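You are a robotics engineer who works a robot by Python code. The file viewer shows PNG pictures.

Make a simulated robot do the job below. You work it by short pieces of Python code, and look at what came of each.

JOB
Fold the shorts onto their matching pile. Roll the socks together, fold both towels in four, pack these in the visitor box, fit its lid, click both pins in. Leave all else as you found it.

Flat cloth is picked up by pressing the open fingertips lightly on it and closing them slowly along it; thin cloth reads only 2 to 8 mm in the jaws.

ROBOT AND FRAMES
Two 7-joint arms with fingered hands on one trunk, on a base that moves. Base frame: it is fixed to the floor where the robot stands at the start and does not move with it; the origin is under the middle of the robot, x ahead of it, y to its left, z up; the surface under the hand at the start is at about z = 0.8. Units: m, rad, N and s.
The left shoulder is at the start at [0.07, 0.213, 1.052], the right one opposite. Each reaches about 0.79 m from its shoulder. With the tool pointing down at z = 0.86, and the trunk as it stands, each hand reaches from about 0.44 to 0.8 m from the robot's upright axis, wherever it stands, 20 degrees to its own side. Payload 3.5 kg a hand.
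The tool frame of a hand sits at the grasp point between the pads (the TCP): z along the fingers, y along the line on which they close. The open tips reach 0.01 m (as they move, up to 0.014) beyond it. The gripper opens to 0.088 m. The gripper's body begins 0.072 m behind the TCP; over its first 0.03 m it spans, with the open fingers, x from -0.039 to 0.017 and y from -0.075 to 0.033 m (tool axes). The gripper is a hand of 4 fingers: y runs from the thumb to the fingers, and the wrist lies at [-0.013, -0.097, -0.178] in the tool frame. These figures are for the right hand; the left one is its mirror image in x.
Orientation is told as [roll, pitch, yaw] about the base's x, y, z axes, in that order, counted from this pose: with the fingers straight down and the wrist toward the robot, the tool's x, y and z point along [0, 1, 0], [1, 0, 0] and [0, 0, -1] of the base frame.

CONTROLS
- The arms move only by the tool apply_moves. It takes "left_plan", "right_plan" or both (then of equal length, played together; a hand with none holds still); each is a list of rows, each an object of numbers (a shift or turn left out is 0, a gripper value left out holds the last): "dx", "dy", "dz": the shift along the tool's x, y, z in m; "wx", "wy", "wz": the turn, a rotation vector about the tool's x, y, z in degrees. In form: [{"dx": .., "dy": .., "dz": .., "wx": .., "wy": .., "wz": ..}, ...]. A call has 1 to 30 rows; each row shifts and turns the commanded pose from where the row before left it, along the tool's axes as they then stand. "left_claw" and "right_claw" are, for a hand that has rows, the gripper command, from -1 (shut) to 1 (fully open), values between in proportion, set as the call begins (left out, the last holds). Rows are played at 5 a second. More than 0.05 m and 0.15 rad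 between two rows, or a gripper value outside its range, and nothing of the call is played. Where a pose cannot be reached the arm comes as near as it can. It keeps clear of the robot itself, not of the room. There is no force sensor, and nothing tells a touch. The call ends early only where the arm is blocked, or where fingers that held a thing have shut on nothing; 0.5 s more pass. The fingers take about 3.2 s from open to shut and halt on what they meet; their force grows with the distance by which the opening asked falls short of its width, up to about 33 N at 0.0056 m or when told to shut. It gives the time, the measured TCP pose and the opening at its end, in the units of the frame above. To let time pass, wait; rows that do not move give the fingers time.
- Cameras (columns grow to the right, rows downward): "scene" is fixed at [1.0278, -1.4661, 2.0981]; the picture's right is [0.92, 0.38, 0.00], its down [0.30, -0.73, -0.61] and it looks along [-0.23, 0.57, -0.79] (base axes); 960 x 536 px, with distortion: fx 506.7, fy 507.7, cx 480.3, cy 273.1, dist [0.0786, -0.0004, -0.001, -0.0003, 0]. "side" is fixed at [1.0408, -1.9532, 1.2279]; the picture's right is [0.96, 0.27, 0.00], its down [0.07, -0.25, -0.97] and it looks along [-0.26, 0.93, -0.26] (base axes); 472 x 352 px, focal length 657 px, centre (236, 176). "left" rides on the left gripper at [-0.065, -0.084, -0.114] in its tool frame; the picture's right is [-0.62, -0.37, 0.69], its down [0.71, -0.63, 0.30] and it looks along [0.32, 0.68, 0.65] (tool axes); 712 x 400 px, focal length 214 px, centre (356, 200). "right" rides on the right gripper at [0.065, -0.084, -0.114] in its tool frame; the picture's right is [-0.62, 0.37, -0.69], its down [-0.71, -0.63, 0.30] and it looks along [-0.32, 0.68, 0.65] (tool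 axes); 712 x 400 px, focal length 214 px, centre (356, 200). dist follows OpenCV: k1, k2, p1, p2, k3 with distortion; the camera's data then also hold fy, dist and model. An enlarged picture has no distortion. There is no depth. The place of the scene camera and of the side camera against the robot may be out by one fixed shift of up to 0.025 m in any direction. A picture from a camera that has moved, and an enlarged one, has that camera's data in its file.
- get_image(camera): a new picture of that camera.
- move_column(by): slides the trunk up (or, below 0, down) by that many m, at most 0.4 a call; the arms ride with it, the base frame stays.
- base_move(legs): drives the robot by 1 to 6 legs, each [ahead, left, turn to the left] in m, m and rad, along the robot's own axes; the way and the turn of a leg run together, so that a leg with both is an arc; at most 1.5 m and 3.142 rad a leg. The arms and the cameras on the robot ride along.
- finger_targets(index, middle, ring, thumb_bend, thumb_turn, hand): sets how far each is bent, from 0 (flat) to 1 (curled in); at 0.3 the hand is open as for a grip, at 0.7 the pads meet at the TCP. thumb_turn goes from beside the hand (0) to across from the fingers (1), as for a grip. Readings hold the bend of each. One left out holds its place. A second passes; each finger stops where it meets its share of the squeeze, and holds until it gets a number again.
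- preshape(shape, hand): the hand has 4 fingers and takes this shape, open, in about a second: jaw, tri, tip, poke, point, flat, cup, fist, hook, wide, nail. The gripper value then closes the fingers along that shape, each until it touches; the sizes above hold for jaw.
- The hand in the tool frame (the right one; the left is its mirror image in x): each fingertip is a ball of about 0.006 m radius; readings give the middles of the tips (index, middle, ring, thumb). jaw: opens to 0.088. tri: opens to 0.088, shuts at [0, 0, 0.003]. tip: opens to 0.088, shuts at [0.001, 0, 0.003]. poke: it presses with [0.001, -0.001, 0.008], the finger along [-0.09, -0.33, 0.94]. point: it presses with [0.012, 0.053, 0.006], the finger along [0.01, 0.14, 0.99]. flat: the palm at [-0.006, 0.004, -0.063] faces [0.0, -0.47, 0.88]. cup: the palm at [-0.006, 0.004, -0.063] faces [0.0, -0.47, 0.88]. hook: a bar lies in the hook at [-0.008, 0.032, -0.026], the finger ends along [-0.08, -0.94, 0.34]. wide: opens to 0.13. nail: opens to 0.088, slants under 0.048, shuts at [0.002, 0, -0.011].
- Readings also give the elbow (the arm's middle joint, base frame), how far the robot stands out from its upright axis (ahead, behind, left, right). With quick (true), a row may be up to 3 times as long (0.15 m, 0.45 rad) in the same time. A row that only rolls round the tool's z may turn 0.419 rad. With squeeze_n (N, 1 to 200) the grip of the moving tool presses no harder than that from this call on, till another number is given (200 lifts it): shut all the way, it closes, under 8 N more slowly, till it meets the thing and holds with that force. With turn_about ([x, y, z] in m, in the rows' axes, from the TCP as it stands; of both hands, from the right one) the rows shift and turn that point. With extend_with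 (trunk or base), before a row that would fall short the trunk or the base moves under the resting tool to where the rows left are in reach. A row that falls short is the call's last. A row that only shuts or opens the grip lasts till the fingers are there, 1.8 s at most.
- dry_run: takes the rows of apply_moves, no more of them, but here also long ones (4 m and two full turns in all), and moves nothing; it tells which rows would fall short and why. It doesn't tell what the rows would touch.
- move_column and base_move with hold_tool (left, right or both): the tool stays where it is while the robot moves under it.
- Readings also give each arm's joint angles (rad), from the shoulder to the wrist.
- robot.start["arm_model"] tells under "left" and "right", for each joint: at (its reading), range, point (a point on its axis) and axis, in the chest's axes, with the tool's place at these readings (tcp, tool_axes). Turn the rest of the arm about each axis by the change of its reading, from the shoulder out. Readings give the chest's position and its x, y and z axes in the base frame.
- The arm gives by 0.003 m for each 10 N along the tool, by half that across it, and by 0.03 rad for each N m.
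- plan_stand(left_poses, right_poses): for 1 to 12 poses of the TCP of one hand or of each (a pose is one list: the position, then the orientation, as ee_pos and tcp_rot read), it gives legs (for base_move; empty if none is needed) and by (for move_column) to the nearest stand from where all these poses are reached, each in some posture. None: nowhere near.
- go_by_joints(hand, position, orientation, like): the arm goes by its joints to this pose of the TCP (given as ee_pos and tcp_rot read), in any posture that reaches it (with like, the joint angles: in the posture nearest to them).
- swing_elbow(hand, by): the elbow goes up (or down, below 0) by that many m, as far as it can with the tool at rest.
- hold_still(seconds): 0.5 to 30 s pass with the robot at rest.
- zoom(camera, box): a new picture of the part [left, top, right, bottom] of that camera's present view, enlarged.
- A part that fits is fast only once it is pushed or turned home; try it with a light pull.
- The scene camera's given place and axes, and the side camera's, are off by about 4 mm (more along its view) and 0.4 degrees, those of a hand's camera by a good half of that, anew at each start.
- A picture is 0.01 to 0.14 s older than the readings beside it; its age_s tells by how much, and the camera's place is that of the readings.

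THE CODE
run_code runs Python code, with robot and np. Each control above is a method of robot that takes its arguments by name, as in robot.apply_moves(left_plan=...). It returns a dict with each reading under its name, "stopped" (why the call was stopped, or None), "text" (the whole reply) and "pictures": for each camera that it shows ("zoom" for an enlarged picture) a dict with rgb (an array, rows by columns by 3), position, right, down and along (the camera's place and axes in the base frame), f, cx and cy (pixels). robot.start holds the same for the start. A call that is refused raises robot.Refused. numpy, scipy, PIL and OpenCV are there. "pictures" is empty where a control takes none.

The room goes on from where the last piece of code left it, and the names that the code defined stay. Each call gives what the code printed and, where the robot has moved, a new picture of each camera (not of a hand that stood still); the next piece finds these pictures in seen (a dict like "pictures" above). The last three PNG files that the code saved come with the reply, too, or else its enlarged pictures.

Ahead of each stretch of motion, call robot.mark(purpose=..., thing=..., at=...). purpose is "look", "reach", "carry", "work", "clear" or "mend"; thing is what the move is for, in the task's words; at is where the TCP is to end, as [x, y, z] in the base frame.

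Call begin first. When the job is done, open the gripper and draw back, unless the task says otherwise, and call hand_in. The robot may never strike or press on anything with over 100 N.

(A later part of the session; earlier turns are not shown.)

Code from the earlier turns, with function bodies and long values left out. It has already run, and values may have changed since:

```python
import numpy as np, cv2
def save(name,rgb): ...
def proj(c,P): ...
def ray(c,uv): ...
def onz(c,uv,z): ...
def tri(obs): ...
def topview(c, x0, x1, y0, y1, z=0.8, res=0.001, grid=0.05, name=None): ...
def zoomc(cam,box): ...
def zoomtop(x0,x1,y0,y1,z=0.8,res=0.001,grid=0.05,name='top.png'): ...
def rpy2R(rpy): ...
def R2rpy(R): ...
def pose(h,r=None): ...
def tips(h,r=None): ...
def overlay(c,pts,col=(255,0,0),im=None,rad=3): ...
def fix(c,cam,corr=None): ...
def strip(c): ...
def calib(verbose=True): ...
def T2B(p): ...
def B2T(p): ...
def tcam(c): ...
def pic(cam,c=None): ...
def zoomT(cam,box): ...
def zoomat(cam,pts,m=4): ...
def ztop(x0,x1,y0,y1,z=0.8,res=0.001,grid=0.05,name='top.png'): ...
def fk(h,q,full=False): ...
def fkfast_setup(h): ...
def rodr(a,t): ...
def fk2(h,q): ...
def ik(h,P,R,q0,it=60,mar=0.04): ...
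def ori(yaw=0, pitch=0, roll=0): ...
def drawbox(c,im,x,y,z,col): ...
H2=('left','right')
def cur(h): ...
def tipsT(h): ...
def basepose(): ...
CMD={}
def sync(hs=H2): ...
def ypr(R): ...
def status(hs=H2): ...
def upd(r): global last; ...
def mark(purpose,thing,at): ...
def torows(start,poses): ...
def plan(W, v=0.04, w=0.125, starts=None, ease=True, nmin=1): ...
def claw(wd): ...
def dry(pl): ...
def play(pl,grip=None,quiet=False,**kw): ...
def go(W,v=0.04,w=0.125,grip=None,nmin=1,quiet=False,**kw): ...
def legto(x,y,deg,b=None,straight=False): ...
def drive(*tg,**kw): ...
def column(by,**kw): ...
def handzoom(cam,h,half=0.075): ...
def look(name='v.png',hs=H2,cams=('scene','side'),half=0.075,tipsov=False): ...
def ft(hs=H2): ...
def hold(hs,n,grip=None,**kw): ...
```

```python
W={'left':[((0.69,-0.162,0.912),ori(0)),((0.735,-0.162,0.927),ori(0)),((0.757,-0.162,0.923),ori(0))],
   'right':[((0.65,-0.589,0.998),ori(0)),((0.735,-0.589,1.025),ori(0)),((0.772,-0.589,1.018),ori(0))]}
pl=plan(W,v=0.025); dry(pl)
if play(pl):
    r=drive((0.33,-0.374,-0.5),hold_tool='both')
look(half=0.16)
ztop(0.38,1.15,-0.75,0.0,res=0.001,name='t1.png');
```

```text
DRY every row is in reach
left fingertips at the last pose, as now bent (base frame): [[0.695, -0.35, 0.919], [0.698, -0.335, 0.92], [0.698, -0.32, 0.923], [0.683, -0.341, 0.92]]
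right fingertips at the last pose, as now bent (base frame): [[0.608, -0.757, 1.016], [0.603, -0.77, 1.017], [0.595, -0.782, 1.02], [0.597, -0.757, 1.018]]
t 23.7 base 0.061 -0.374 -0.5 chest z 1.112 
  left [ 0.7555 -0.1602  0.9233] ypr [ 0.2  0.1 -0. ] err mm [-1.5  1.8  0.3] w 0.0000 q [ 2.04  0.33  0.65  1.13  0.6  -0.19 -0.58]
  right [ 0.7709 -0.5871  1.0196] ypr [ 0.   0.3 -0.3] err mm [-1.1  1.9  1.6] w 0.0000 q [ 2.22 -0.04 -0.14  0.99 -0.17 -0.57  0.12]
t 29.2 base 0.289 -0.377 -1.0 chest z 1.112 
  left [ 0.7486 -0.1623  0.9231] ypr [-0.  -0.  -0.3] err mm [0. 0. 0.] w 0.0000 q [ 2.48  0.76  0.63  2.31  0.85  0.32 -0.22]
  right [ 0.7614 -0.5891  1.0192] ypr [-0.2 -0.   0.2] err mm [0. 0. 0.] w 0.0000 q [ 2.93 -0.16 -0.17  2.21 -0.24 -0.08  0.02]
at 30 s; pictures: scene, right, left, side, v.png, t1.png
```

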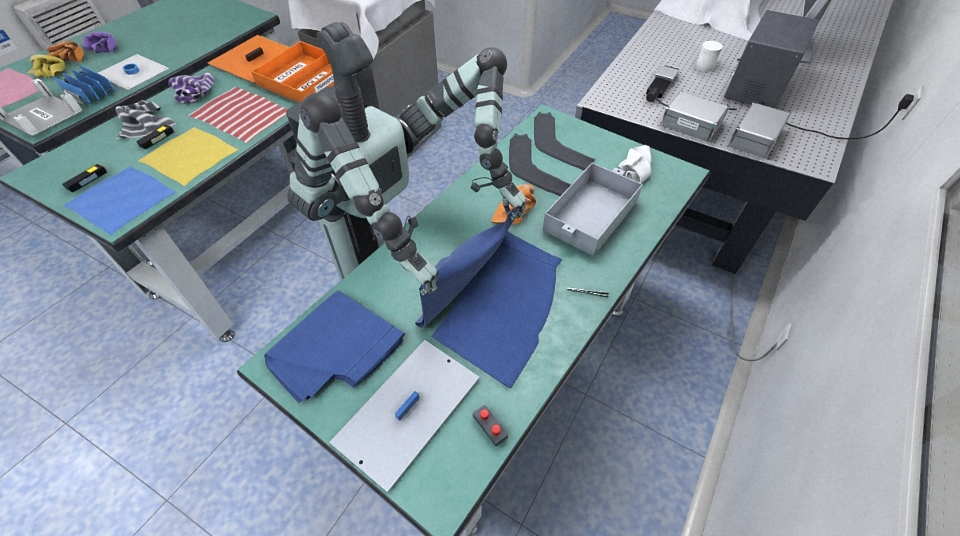

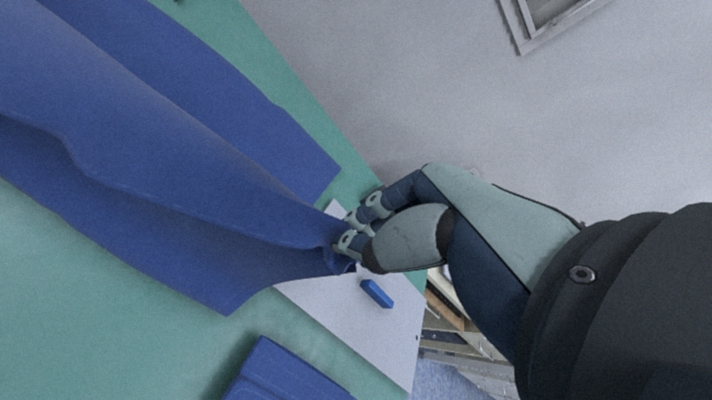

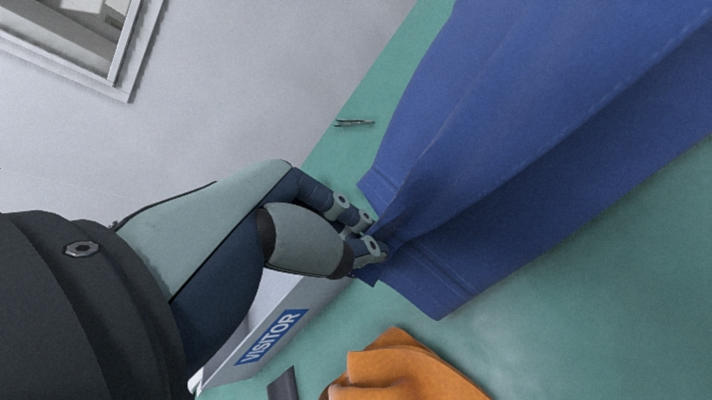

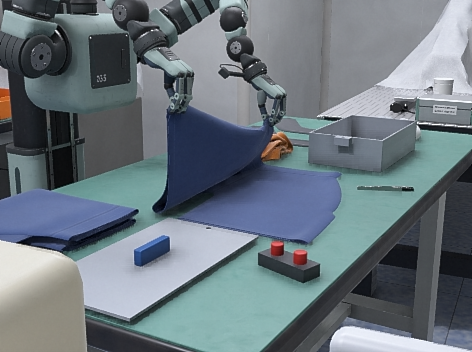

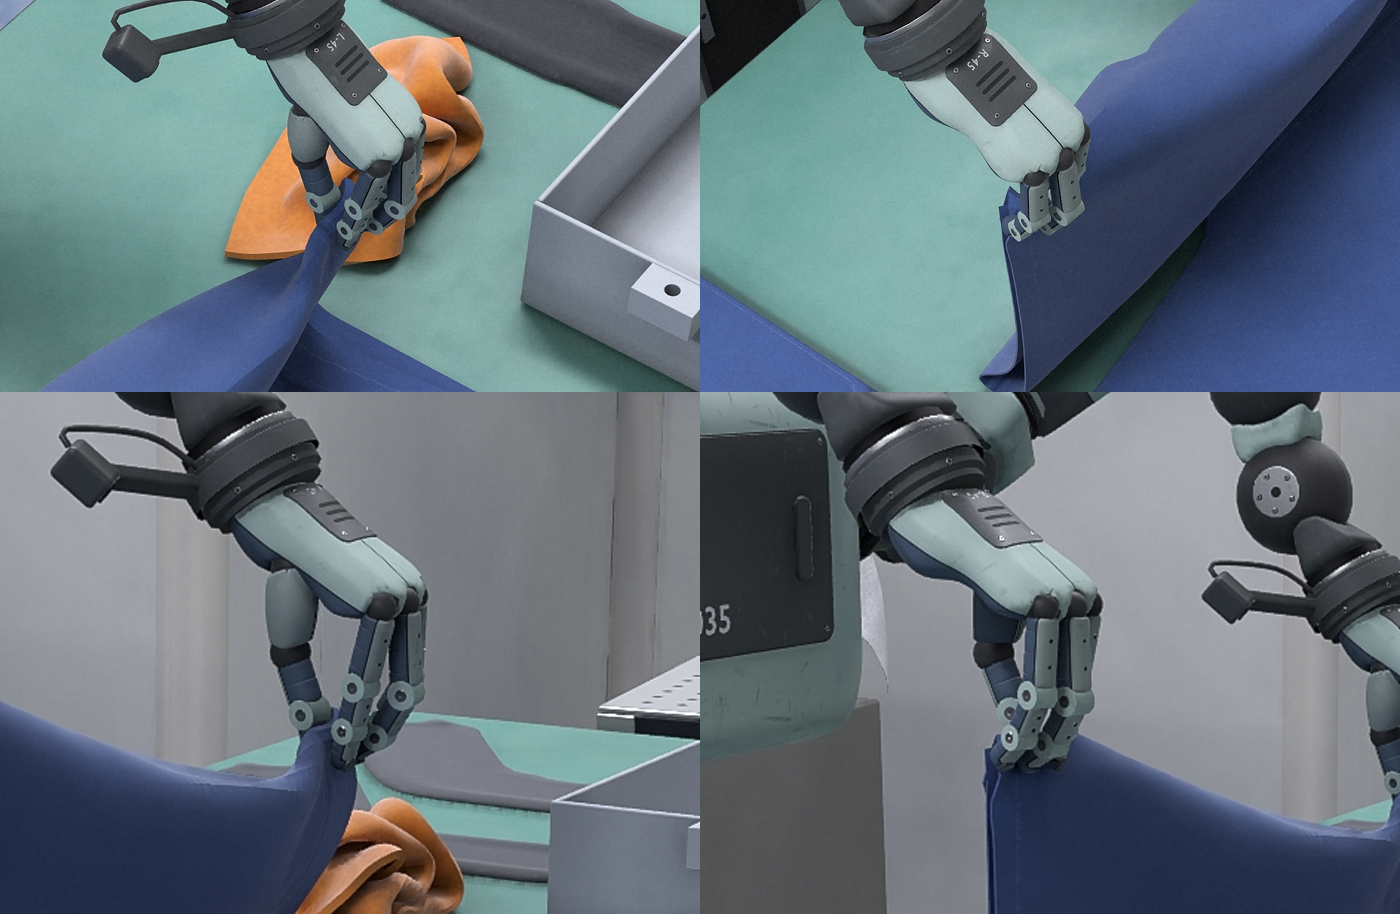

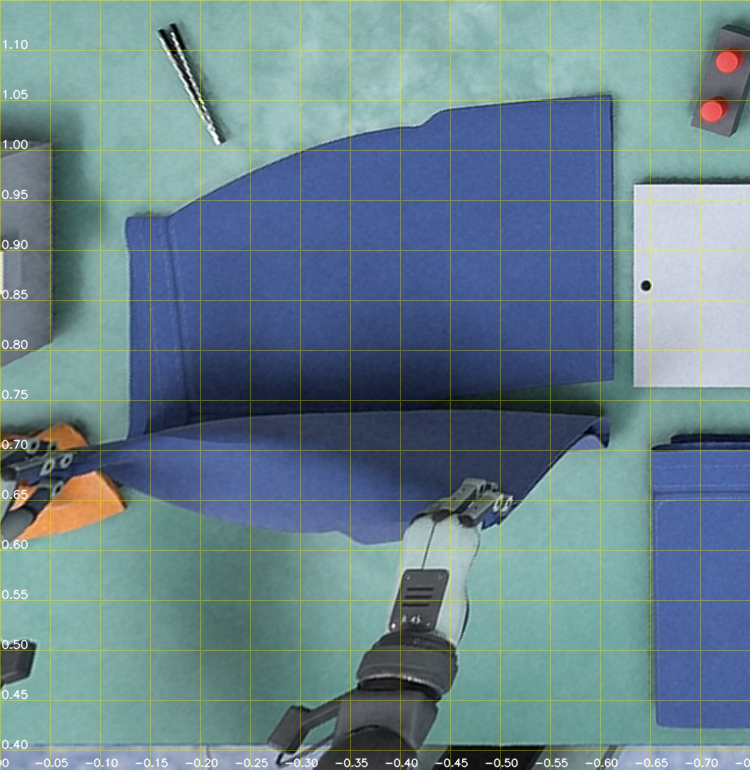

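```python
W={'left':[((0.81,-0.162,0.90),ori(0,-14)),((0.855,-0.162,0.845),ori(0,-28))],
   'right':[((0.875,-0.589,0.96),ori(0,-3)),((0.968,-0.589,0.85),ori(0,-9))]}
pl=plan(W,v=0.022); dry(pl)
play(pl)
look(half=0.12)
ztop(0.6,1.15,-0.7,-0.05,z=0.81,res=0.0007,name='t1.png');
```

```text
DRY every row is in reach
left fingertips at the last pose, as now bent (base frame): [[0.788, -0.376, 0.84], [0.792, -0.361, 0.841], [0.793, -0.347, 0.846], [0.778, -0.368, 0.847]]
right fingertips at the last pose, as now bent (base frame): [[0.799, -0.807, 0.846], [0.793, -0.82, 0.847], [0.785, -0.833, 0.851], [0.788, -0.807, 0.85]]
t 33.3 base 0.289 -0.377 -1.0 chest z 1.112 
  left [ 0.8553 -0.1632  0.8454] ypr [ -0.1 -27.7   0.3] err mm [ 0.3 -1.2  0.4] w 0.0000 q [ 2.01  0.35  0.6   1.31  0.77 -0.45 -0.54]
  right [ 0.9692 -0.5888  0.8504] ypr [-0.1 -8.8  0.1] err mm [1.2 0.2 0.4] w 0.0000 q [ 1.94 -0.04 -0.13  1.   -0.15 -0.44  0.11]
at 34 s; pictures: scene, right, left, side, v.png, t1.png
```

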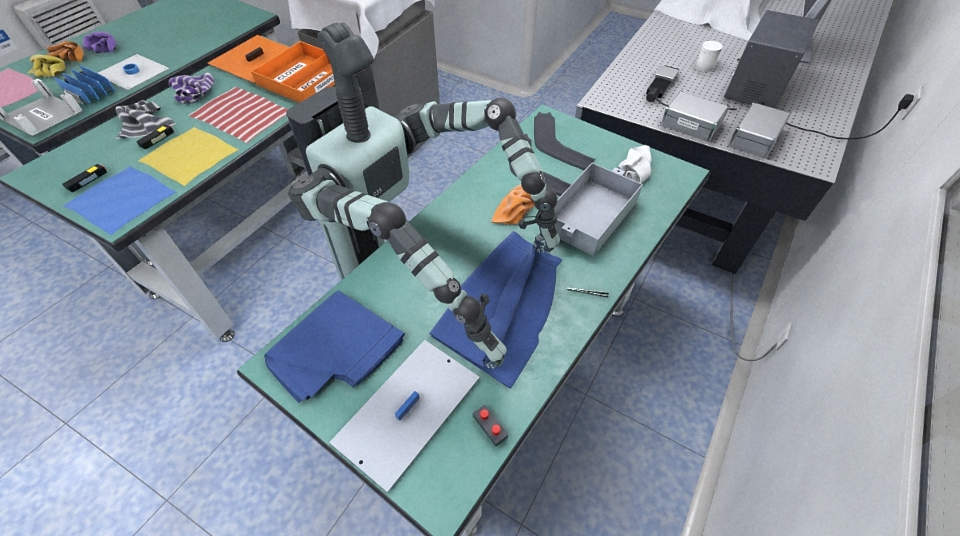

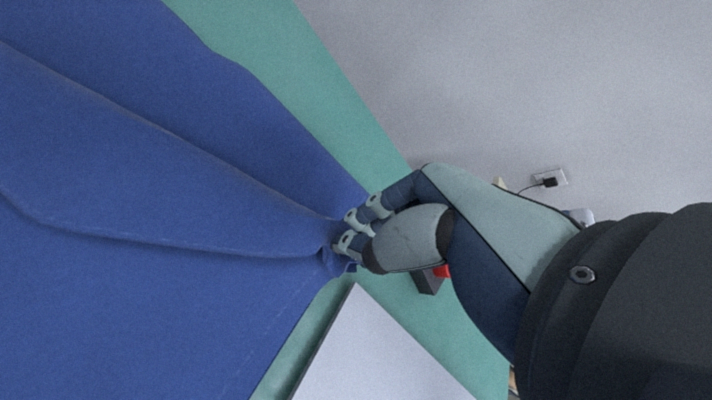

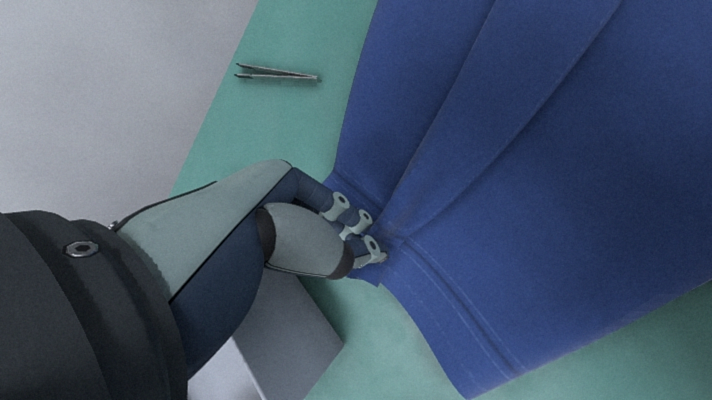

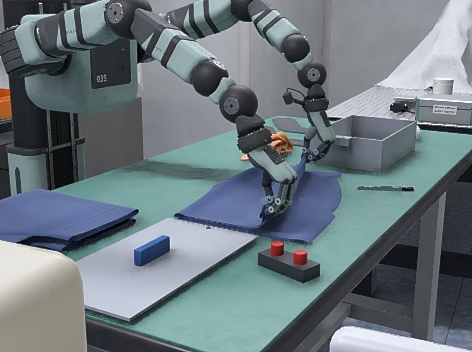

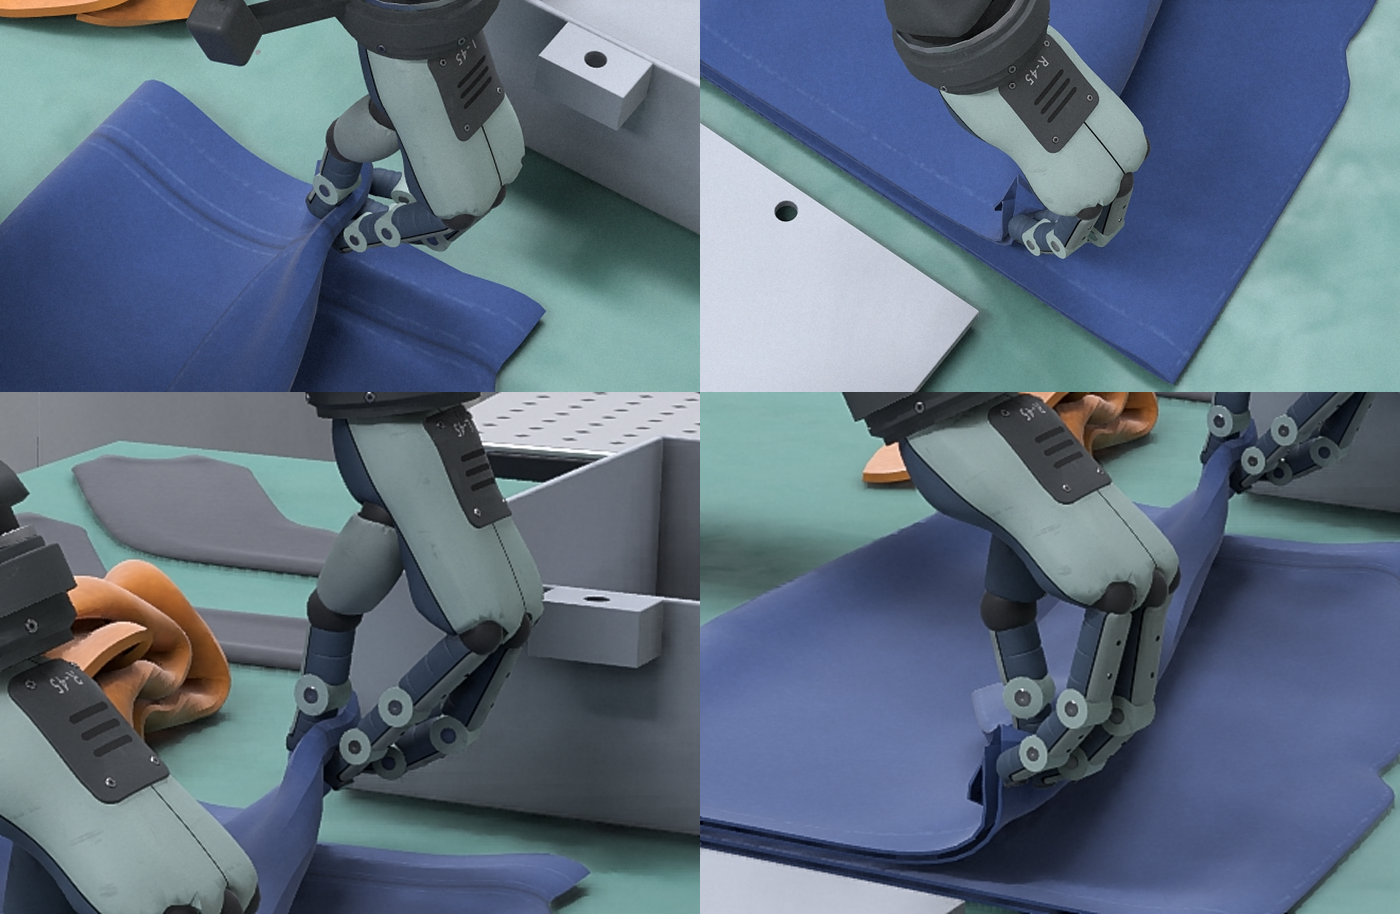

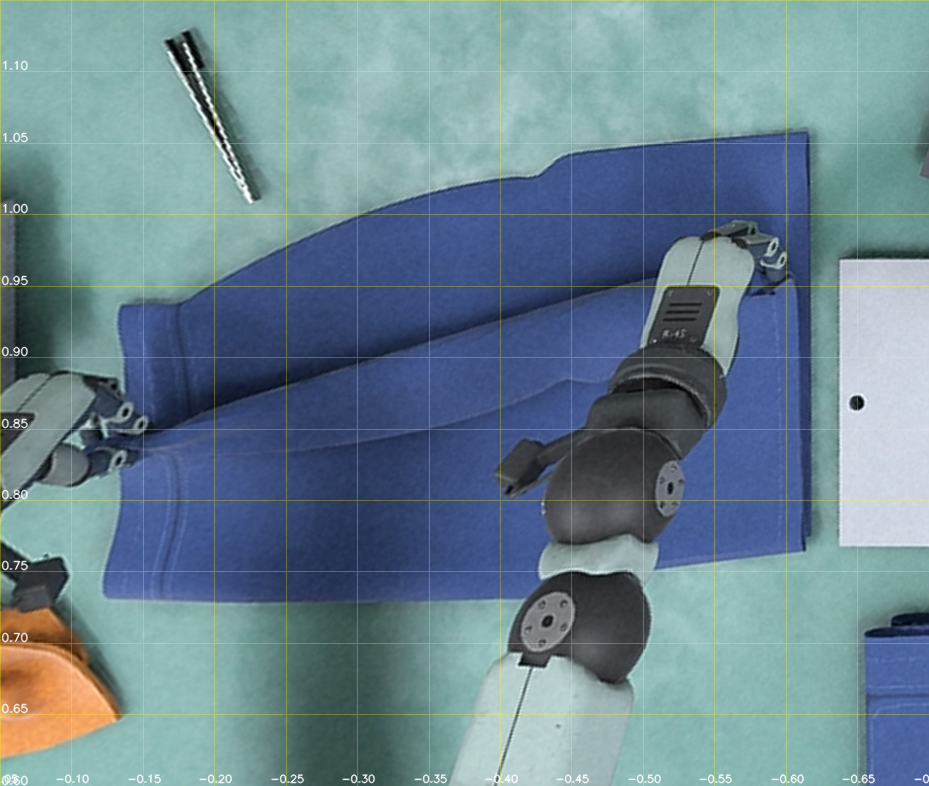

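```python
go({'left':[((0.868,-0.163,0.828),ori(0,-28))],'right':[((0.988,-0.590,0.828),ori(0,-6))]},v=0.012,quiet=True)
hold(H2,4,grip={'left':0.05,'right':0.05})
look(half=0.12)
ztop(0.6,1.15,-0.7,-0.05,z=0.81,res=0.0007,name='t1.png');
```

```text
t 36.3 base 0.289 -0.377 -1.0 chest z 1.112 
  left [ 0.8682 -0.1635  0.8281] ypr [  0.  -27.8   0.3] err mm [ 0.2 -0.5  0.1] w 0.0498 q [ 1.95  0.31  0.59  1.21  0.74 -0.48 -0.55]
  right [ 0.9887 -0.5897  0.8287] ypr [-0.1 -6.1  0.1] err mm [0.7 0.3 0.7] w 0.0497 q [ 1.84 -0.03 -0.13  0.87 -0.13 -0.41  0.11]
at 36 s; pictures: scene, right, left, side, v.png, t1.png
```

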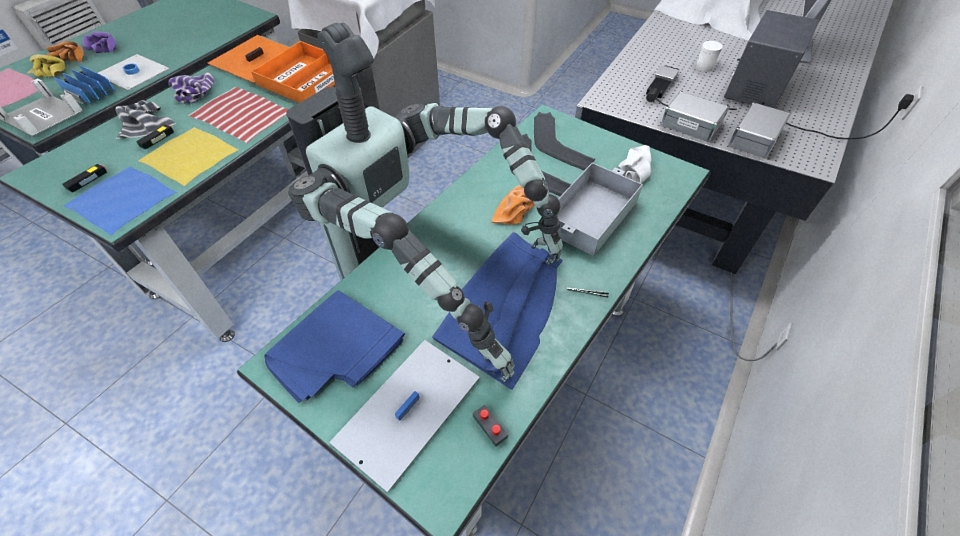

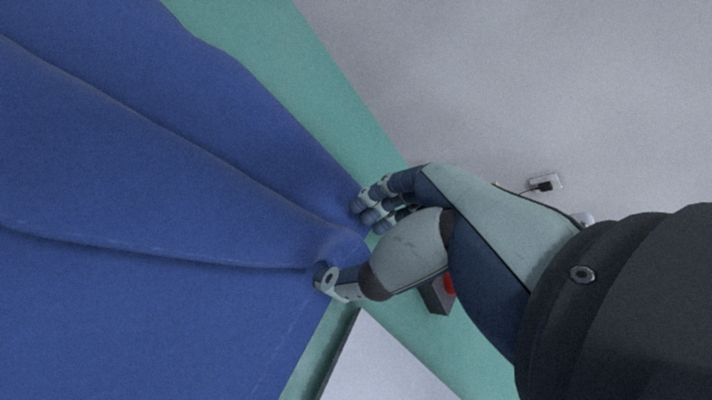

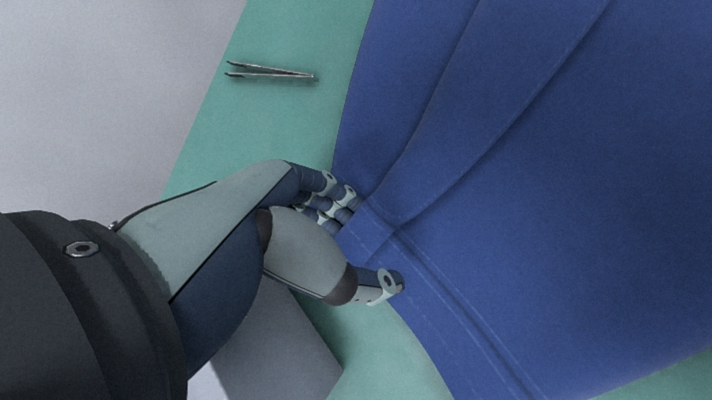

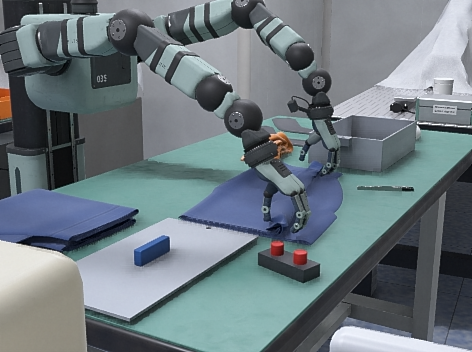

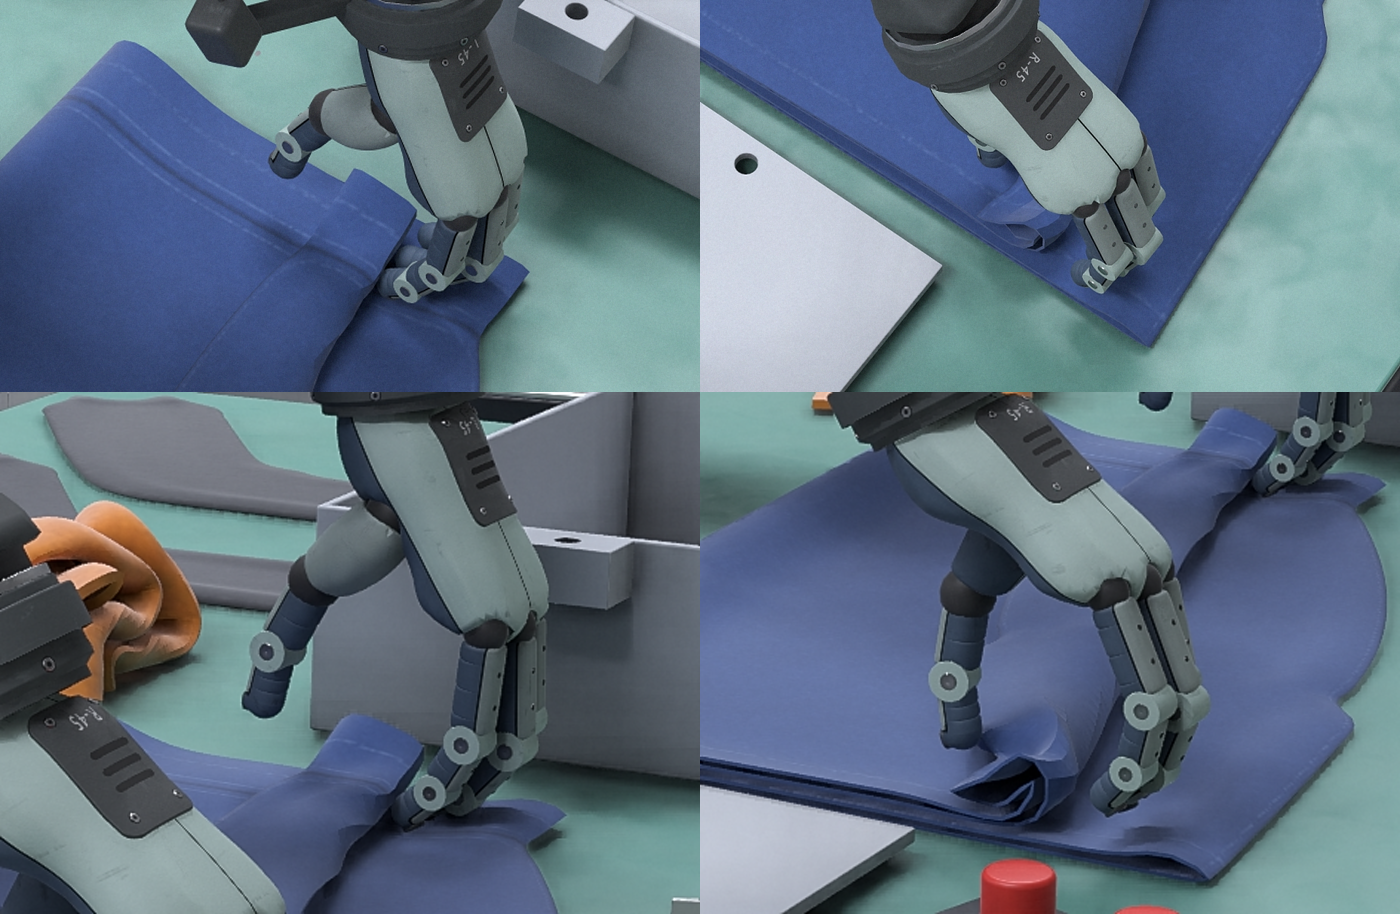

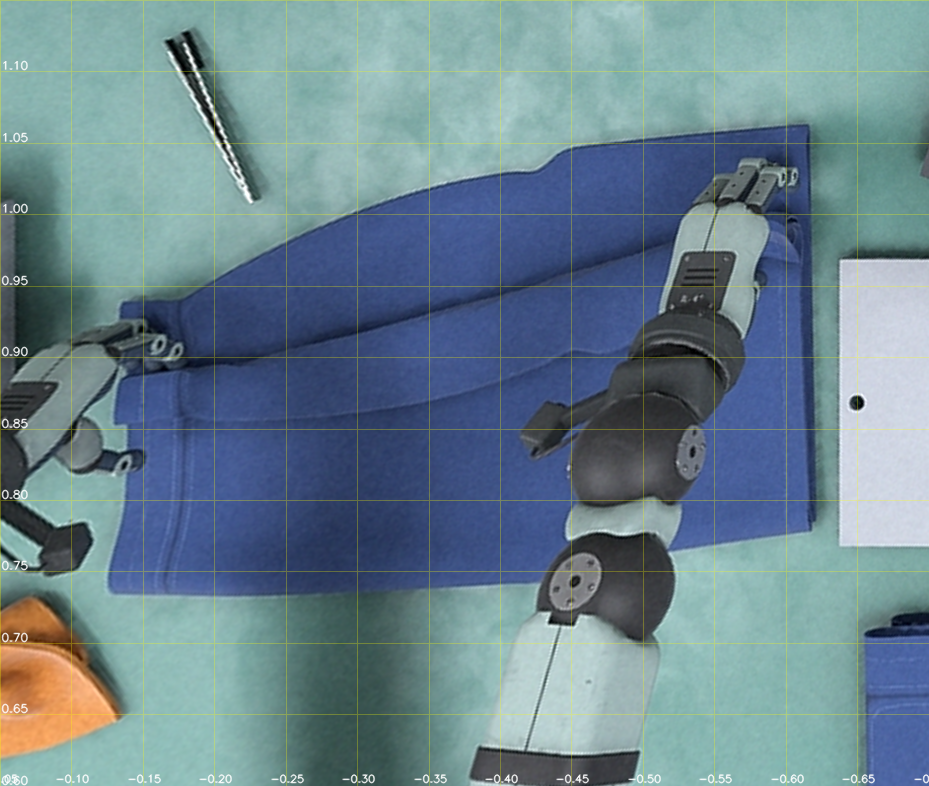

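```python
def at(pt,R,ptool): return (np.array(pt,float)-R@np.array(ptool,float),R)
mark('work','shorts',[1.11,-0.595,0.83])
drive((0.36,-0.377,-1.0),hold_tool='both')
TH_=(0,-0.041,0.002); Rs=ori(0,20)
go({'left':[at((0.825,-0.172,0.835),ori(0,0),TH_),at((0.832,-0.175,0.8155),Rs,TH_)],
    'right':[at((0.935,-0.593,0.828),ori(0,8),TH_),at((0.935,-0.595,0.8150),Rs,TH_)]},v=0.015,grip={'left':0.07,'right':0.07}); ft()
go({'left':[at((0.885,-0.175,0.8150),Rs,TH_)],'right':[at((0.995,-0.595,0.8145),Rs,TH_)]},v=0.012); ft()
look(half=0.12)
ztop(0.6,1.15,-0.7,-0.05,z=0.81,res=0.0007,name='t1.png');
```

```text
t 38.8 base 0.361 -0.377 -0.8 chest z 1.111 
  left [ 0.8676 -0.1633  0.8282] ypr [ -0.  -27.8   0.2] err mm [0. 0. 0.] w 0.0498 q [ 2.07  0.48  0.64  1.63  0.79 -0.25 -0.45]
  right [ 0.9885 -0.5898  0.8287] ypr [-0.  -6.1  0.1] err mm [0. 0. 0.] w 0.0497 q [ 2.07 -0.07 -0.14  1.4  -0.15 -0.13  0.09]
t 40.9 base 0.361 -0.377 -0.8 chest z 1.111 
  left [ 0.8698 -0.1747  0.8314] ypr [ 0.  19.7 -0. ] err mm [-0.1  0.3 -0. ] w 0.0701 q [ 2.03  0.72  0.51  2.21  0.26  1.03 -0.61]
  right [ 0.9716 -0.595   0.8313] ypr [ 0.3 20.  -0. ] err mm [-1.2  0.   0.4] w 0.0680 q [ 2.1  -0.08 -0.13  1.78 -0.12  0.68  0.04]
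  tips left [[-5.3, 41.1, 2.7], [8.9, 38.8, 3.2], [23.5, 40.8, -0.5], [0.5, -41.8, 3.4]] z [0.8427 0.8415 0.8456 0.8141]
  tips right [[6.3, 39.9, 3.5], [-8.1, 40.9, 2.7], [-22.5, 40.8, 0.9], [-0.1, -41.7, 3.0]] z [0.8417 0.8427 0.8444 0.8142]
t 42.8 base 0.361 -0.377 -0.8 chest z 1.111 
  left [ 0.9218 -0.1745  0.8307] ypr [ 0.  19.7 -0. ] err mm [-1.   0.5 -0.2] w 0.0701 q [ 2.    0.65  0.55  2.01  0.27  0.87 -0.59]
  right [ 1.0324 -0.5947  0.8314] ypr [ 0.2 20.  -0.1] err mm [-0.5  0.3  1. ] w 0.0682 q [ 2.   -0.06 -0.13  1.49 -0.1   0.49  0.07]
  tips left [[-5.3, 41.1, 2.7], [8.9, 38.8, 3.2], [23.5, 40.8, -0.5], [0.5, -41.8, 3.4]] z [0.842  0.8408 0.8449 0.8134]
  tips right [[6.3, 39.9, 3.5], [-8.1, 40.9, 2.7], [-22.5, 40.8, 0.9], [-0.6, -42.0, 1.8]] z [0.8417 0.8429 0.8445 0.8153]
at 43 s; pictures: scene, right, left, side, v.png, t1.png
```

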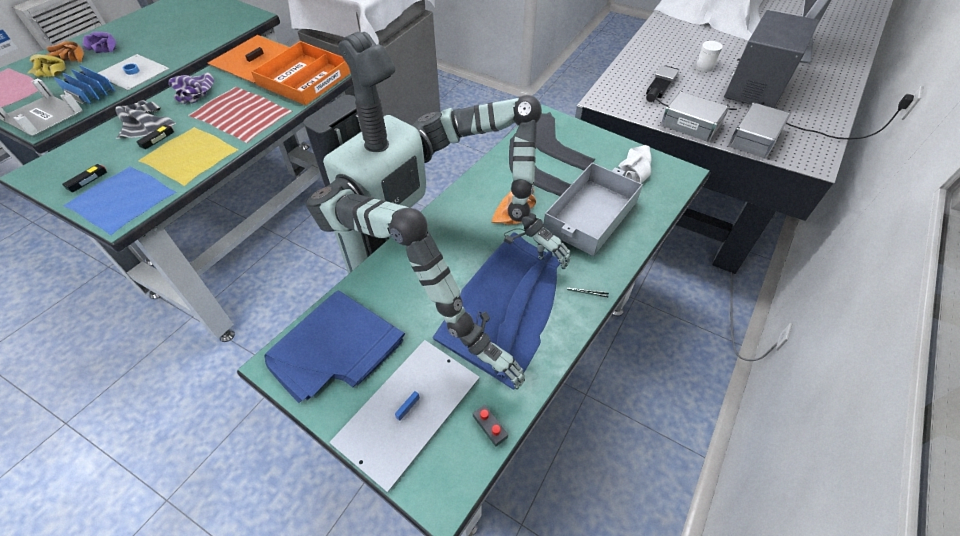

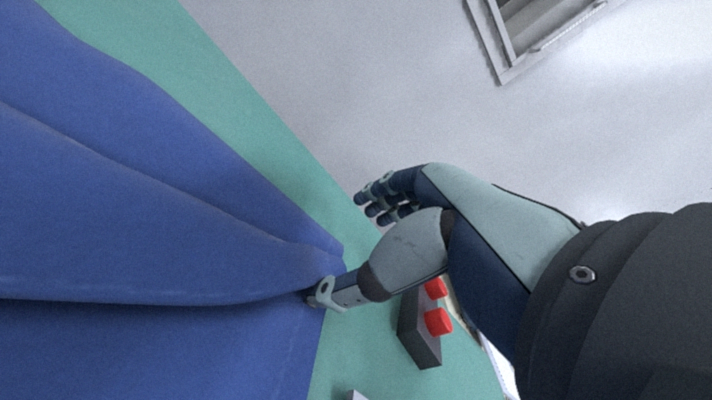

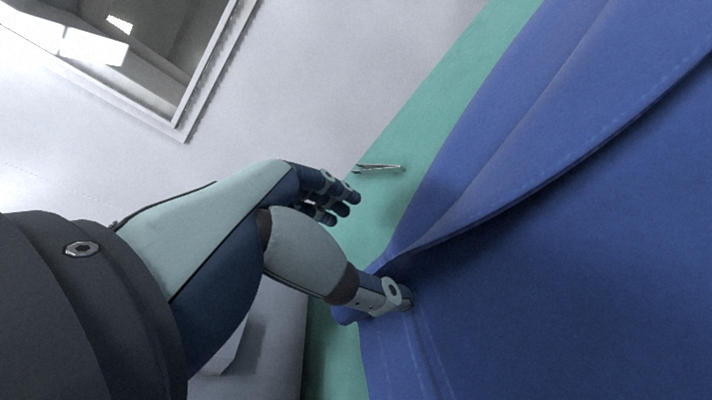

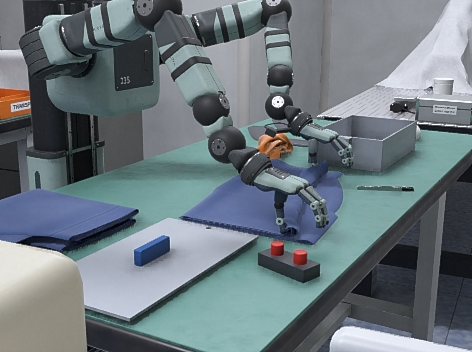

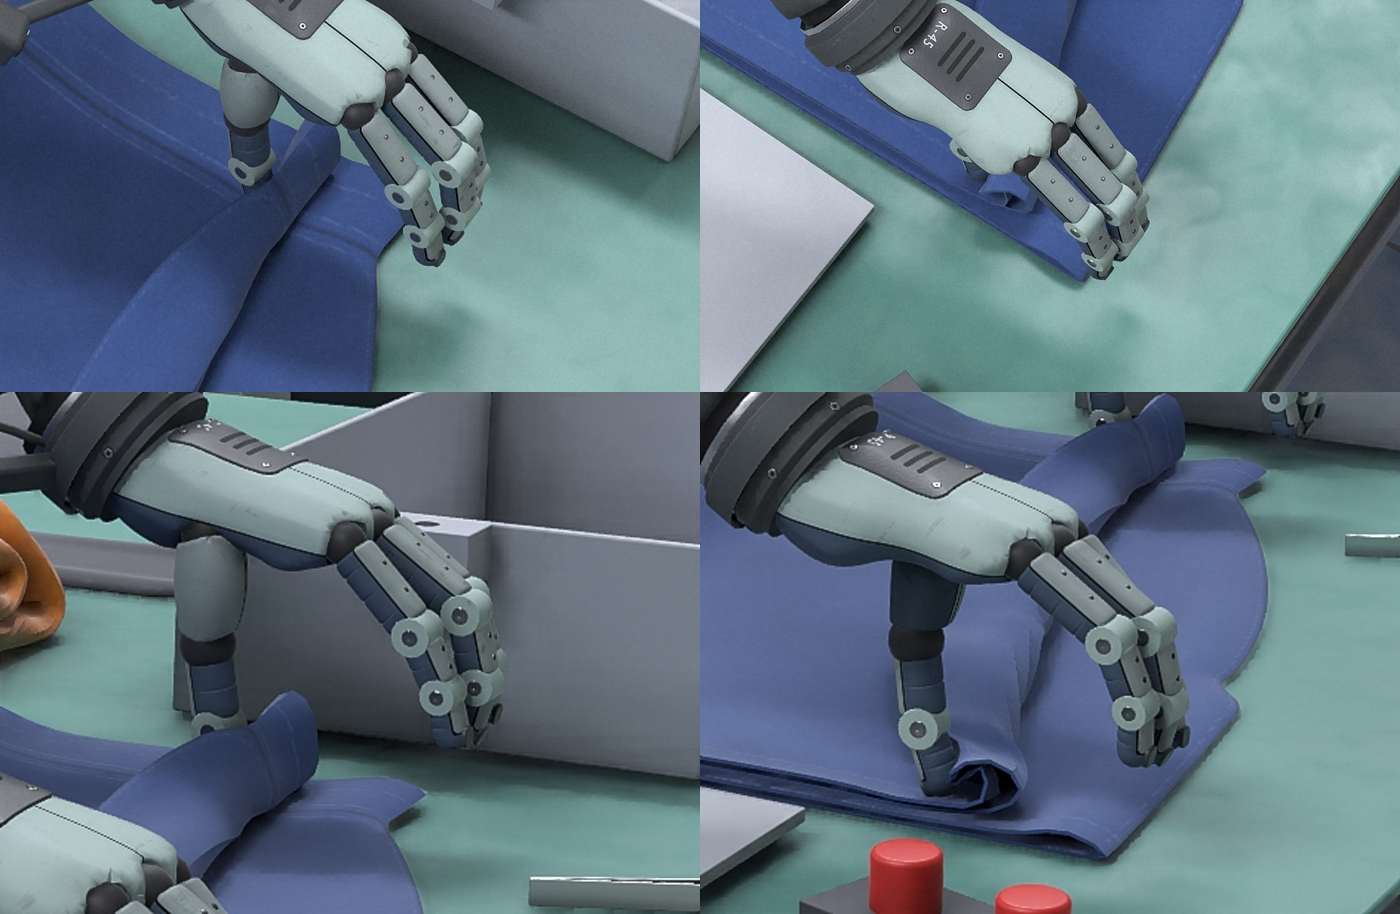

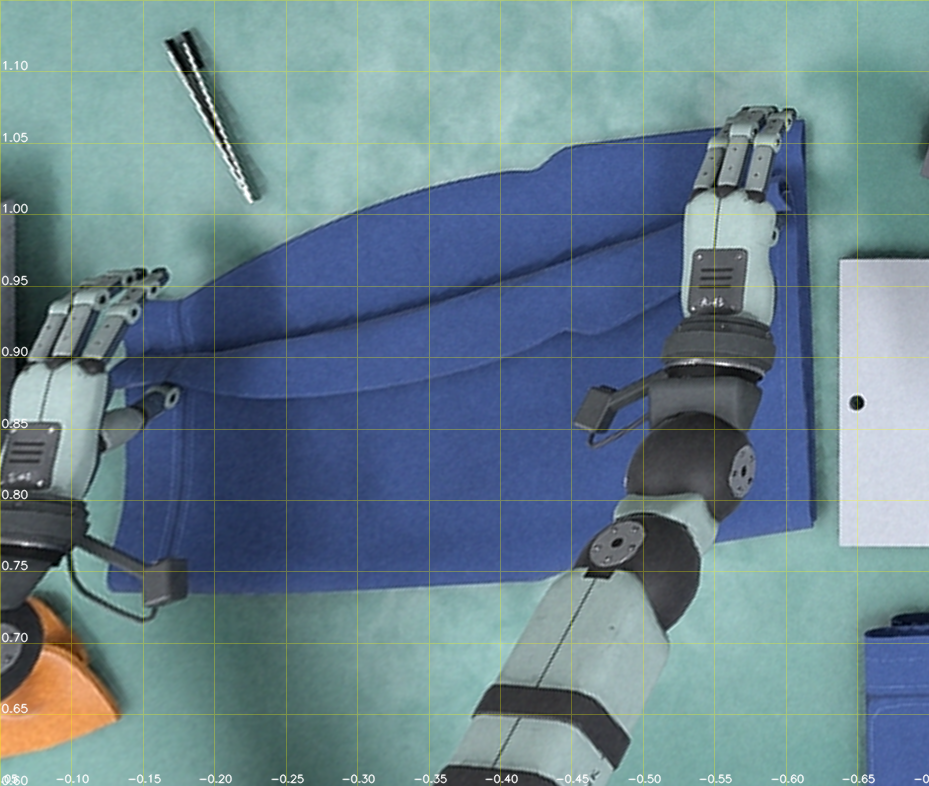

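```python
go({'left':[at((0.935,-0.178,0.8165),Rs,TH_)],'right':[at((1.055,-0.595,0.8160),Rs,TH_)]},v=0.01); ft()
look(half=0.12)
ztop(0.6,1.15,-0.7,-0.05,z=0.81,res=0.0007,name='t1.png');
```

```text
t 44.8 base 0.361 -0.377 -0.8 chest z 1.111 
  left [ 0.973  -0.1777  0.8323] ypr [-0.  19.7 -0. ] err mm [ 0.2  0.3 -0.1] w 0.0692 q [ 1.95  0.58  0.6   1.8   0.29  0.73 -0.59]
  right [ 1.0925 -0.5946  0.8317] ypr [ 0.1 20.  -0.1] err mm [-0.3  0.4 -0.2] w 0.0673 q [ 1.86 -0.04 -0.12  1.13 -0.08  0.27  0.08]
  tips left [[-5.3, 41.1, 2.7], [8.9, 38.8, 3.2], [23.5, 40.8, -0.5], [-0.4, -41.2, 3.0]] z [0.8436 0.8424 0.8465 0.8156]
  tips right [[6.3, 39.9, 3.5], [-8.1, 40.9, 2.7], [-22.5, 40.8, 0.9], [-0.6, -42.0, 1.8]] z [0.842  0.8432 0.8448 0.8156]
at 45 s; pictures: scene, right, left, side, v.png, t1.png
```

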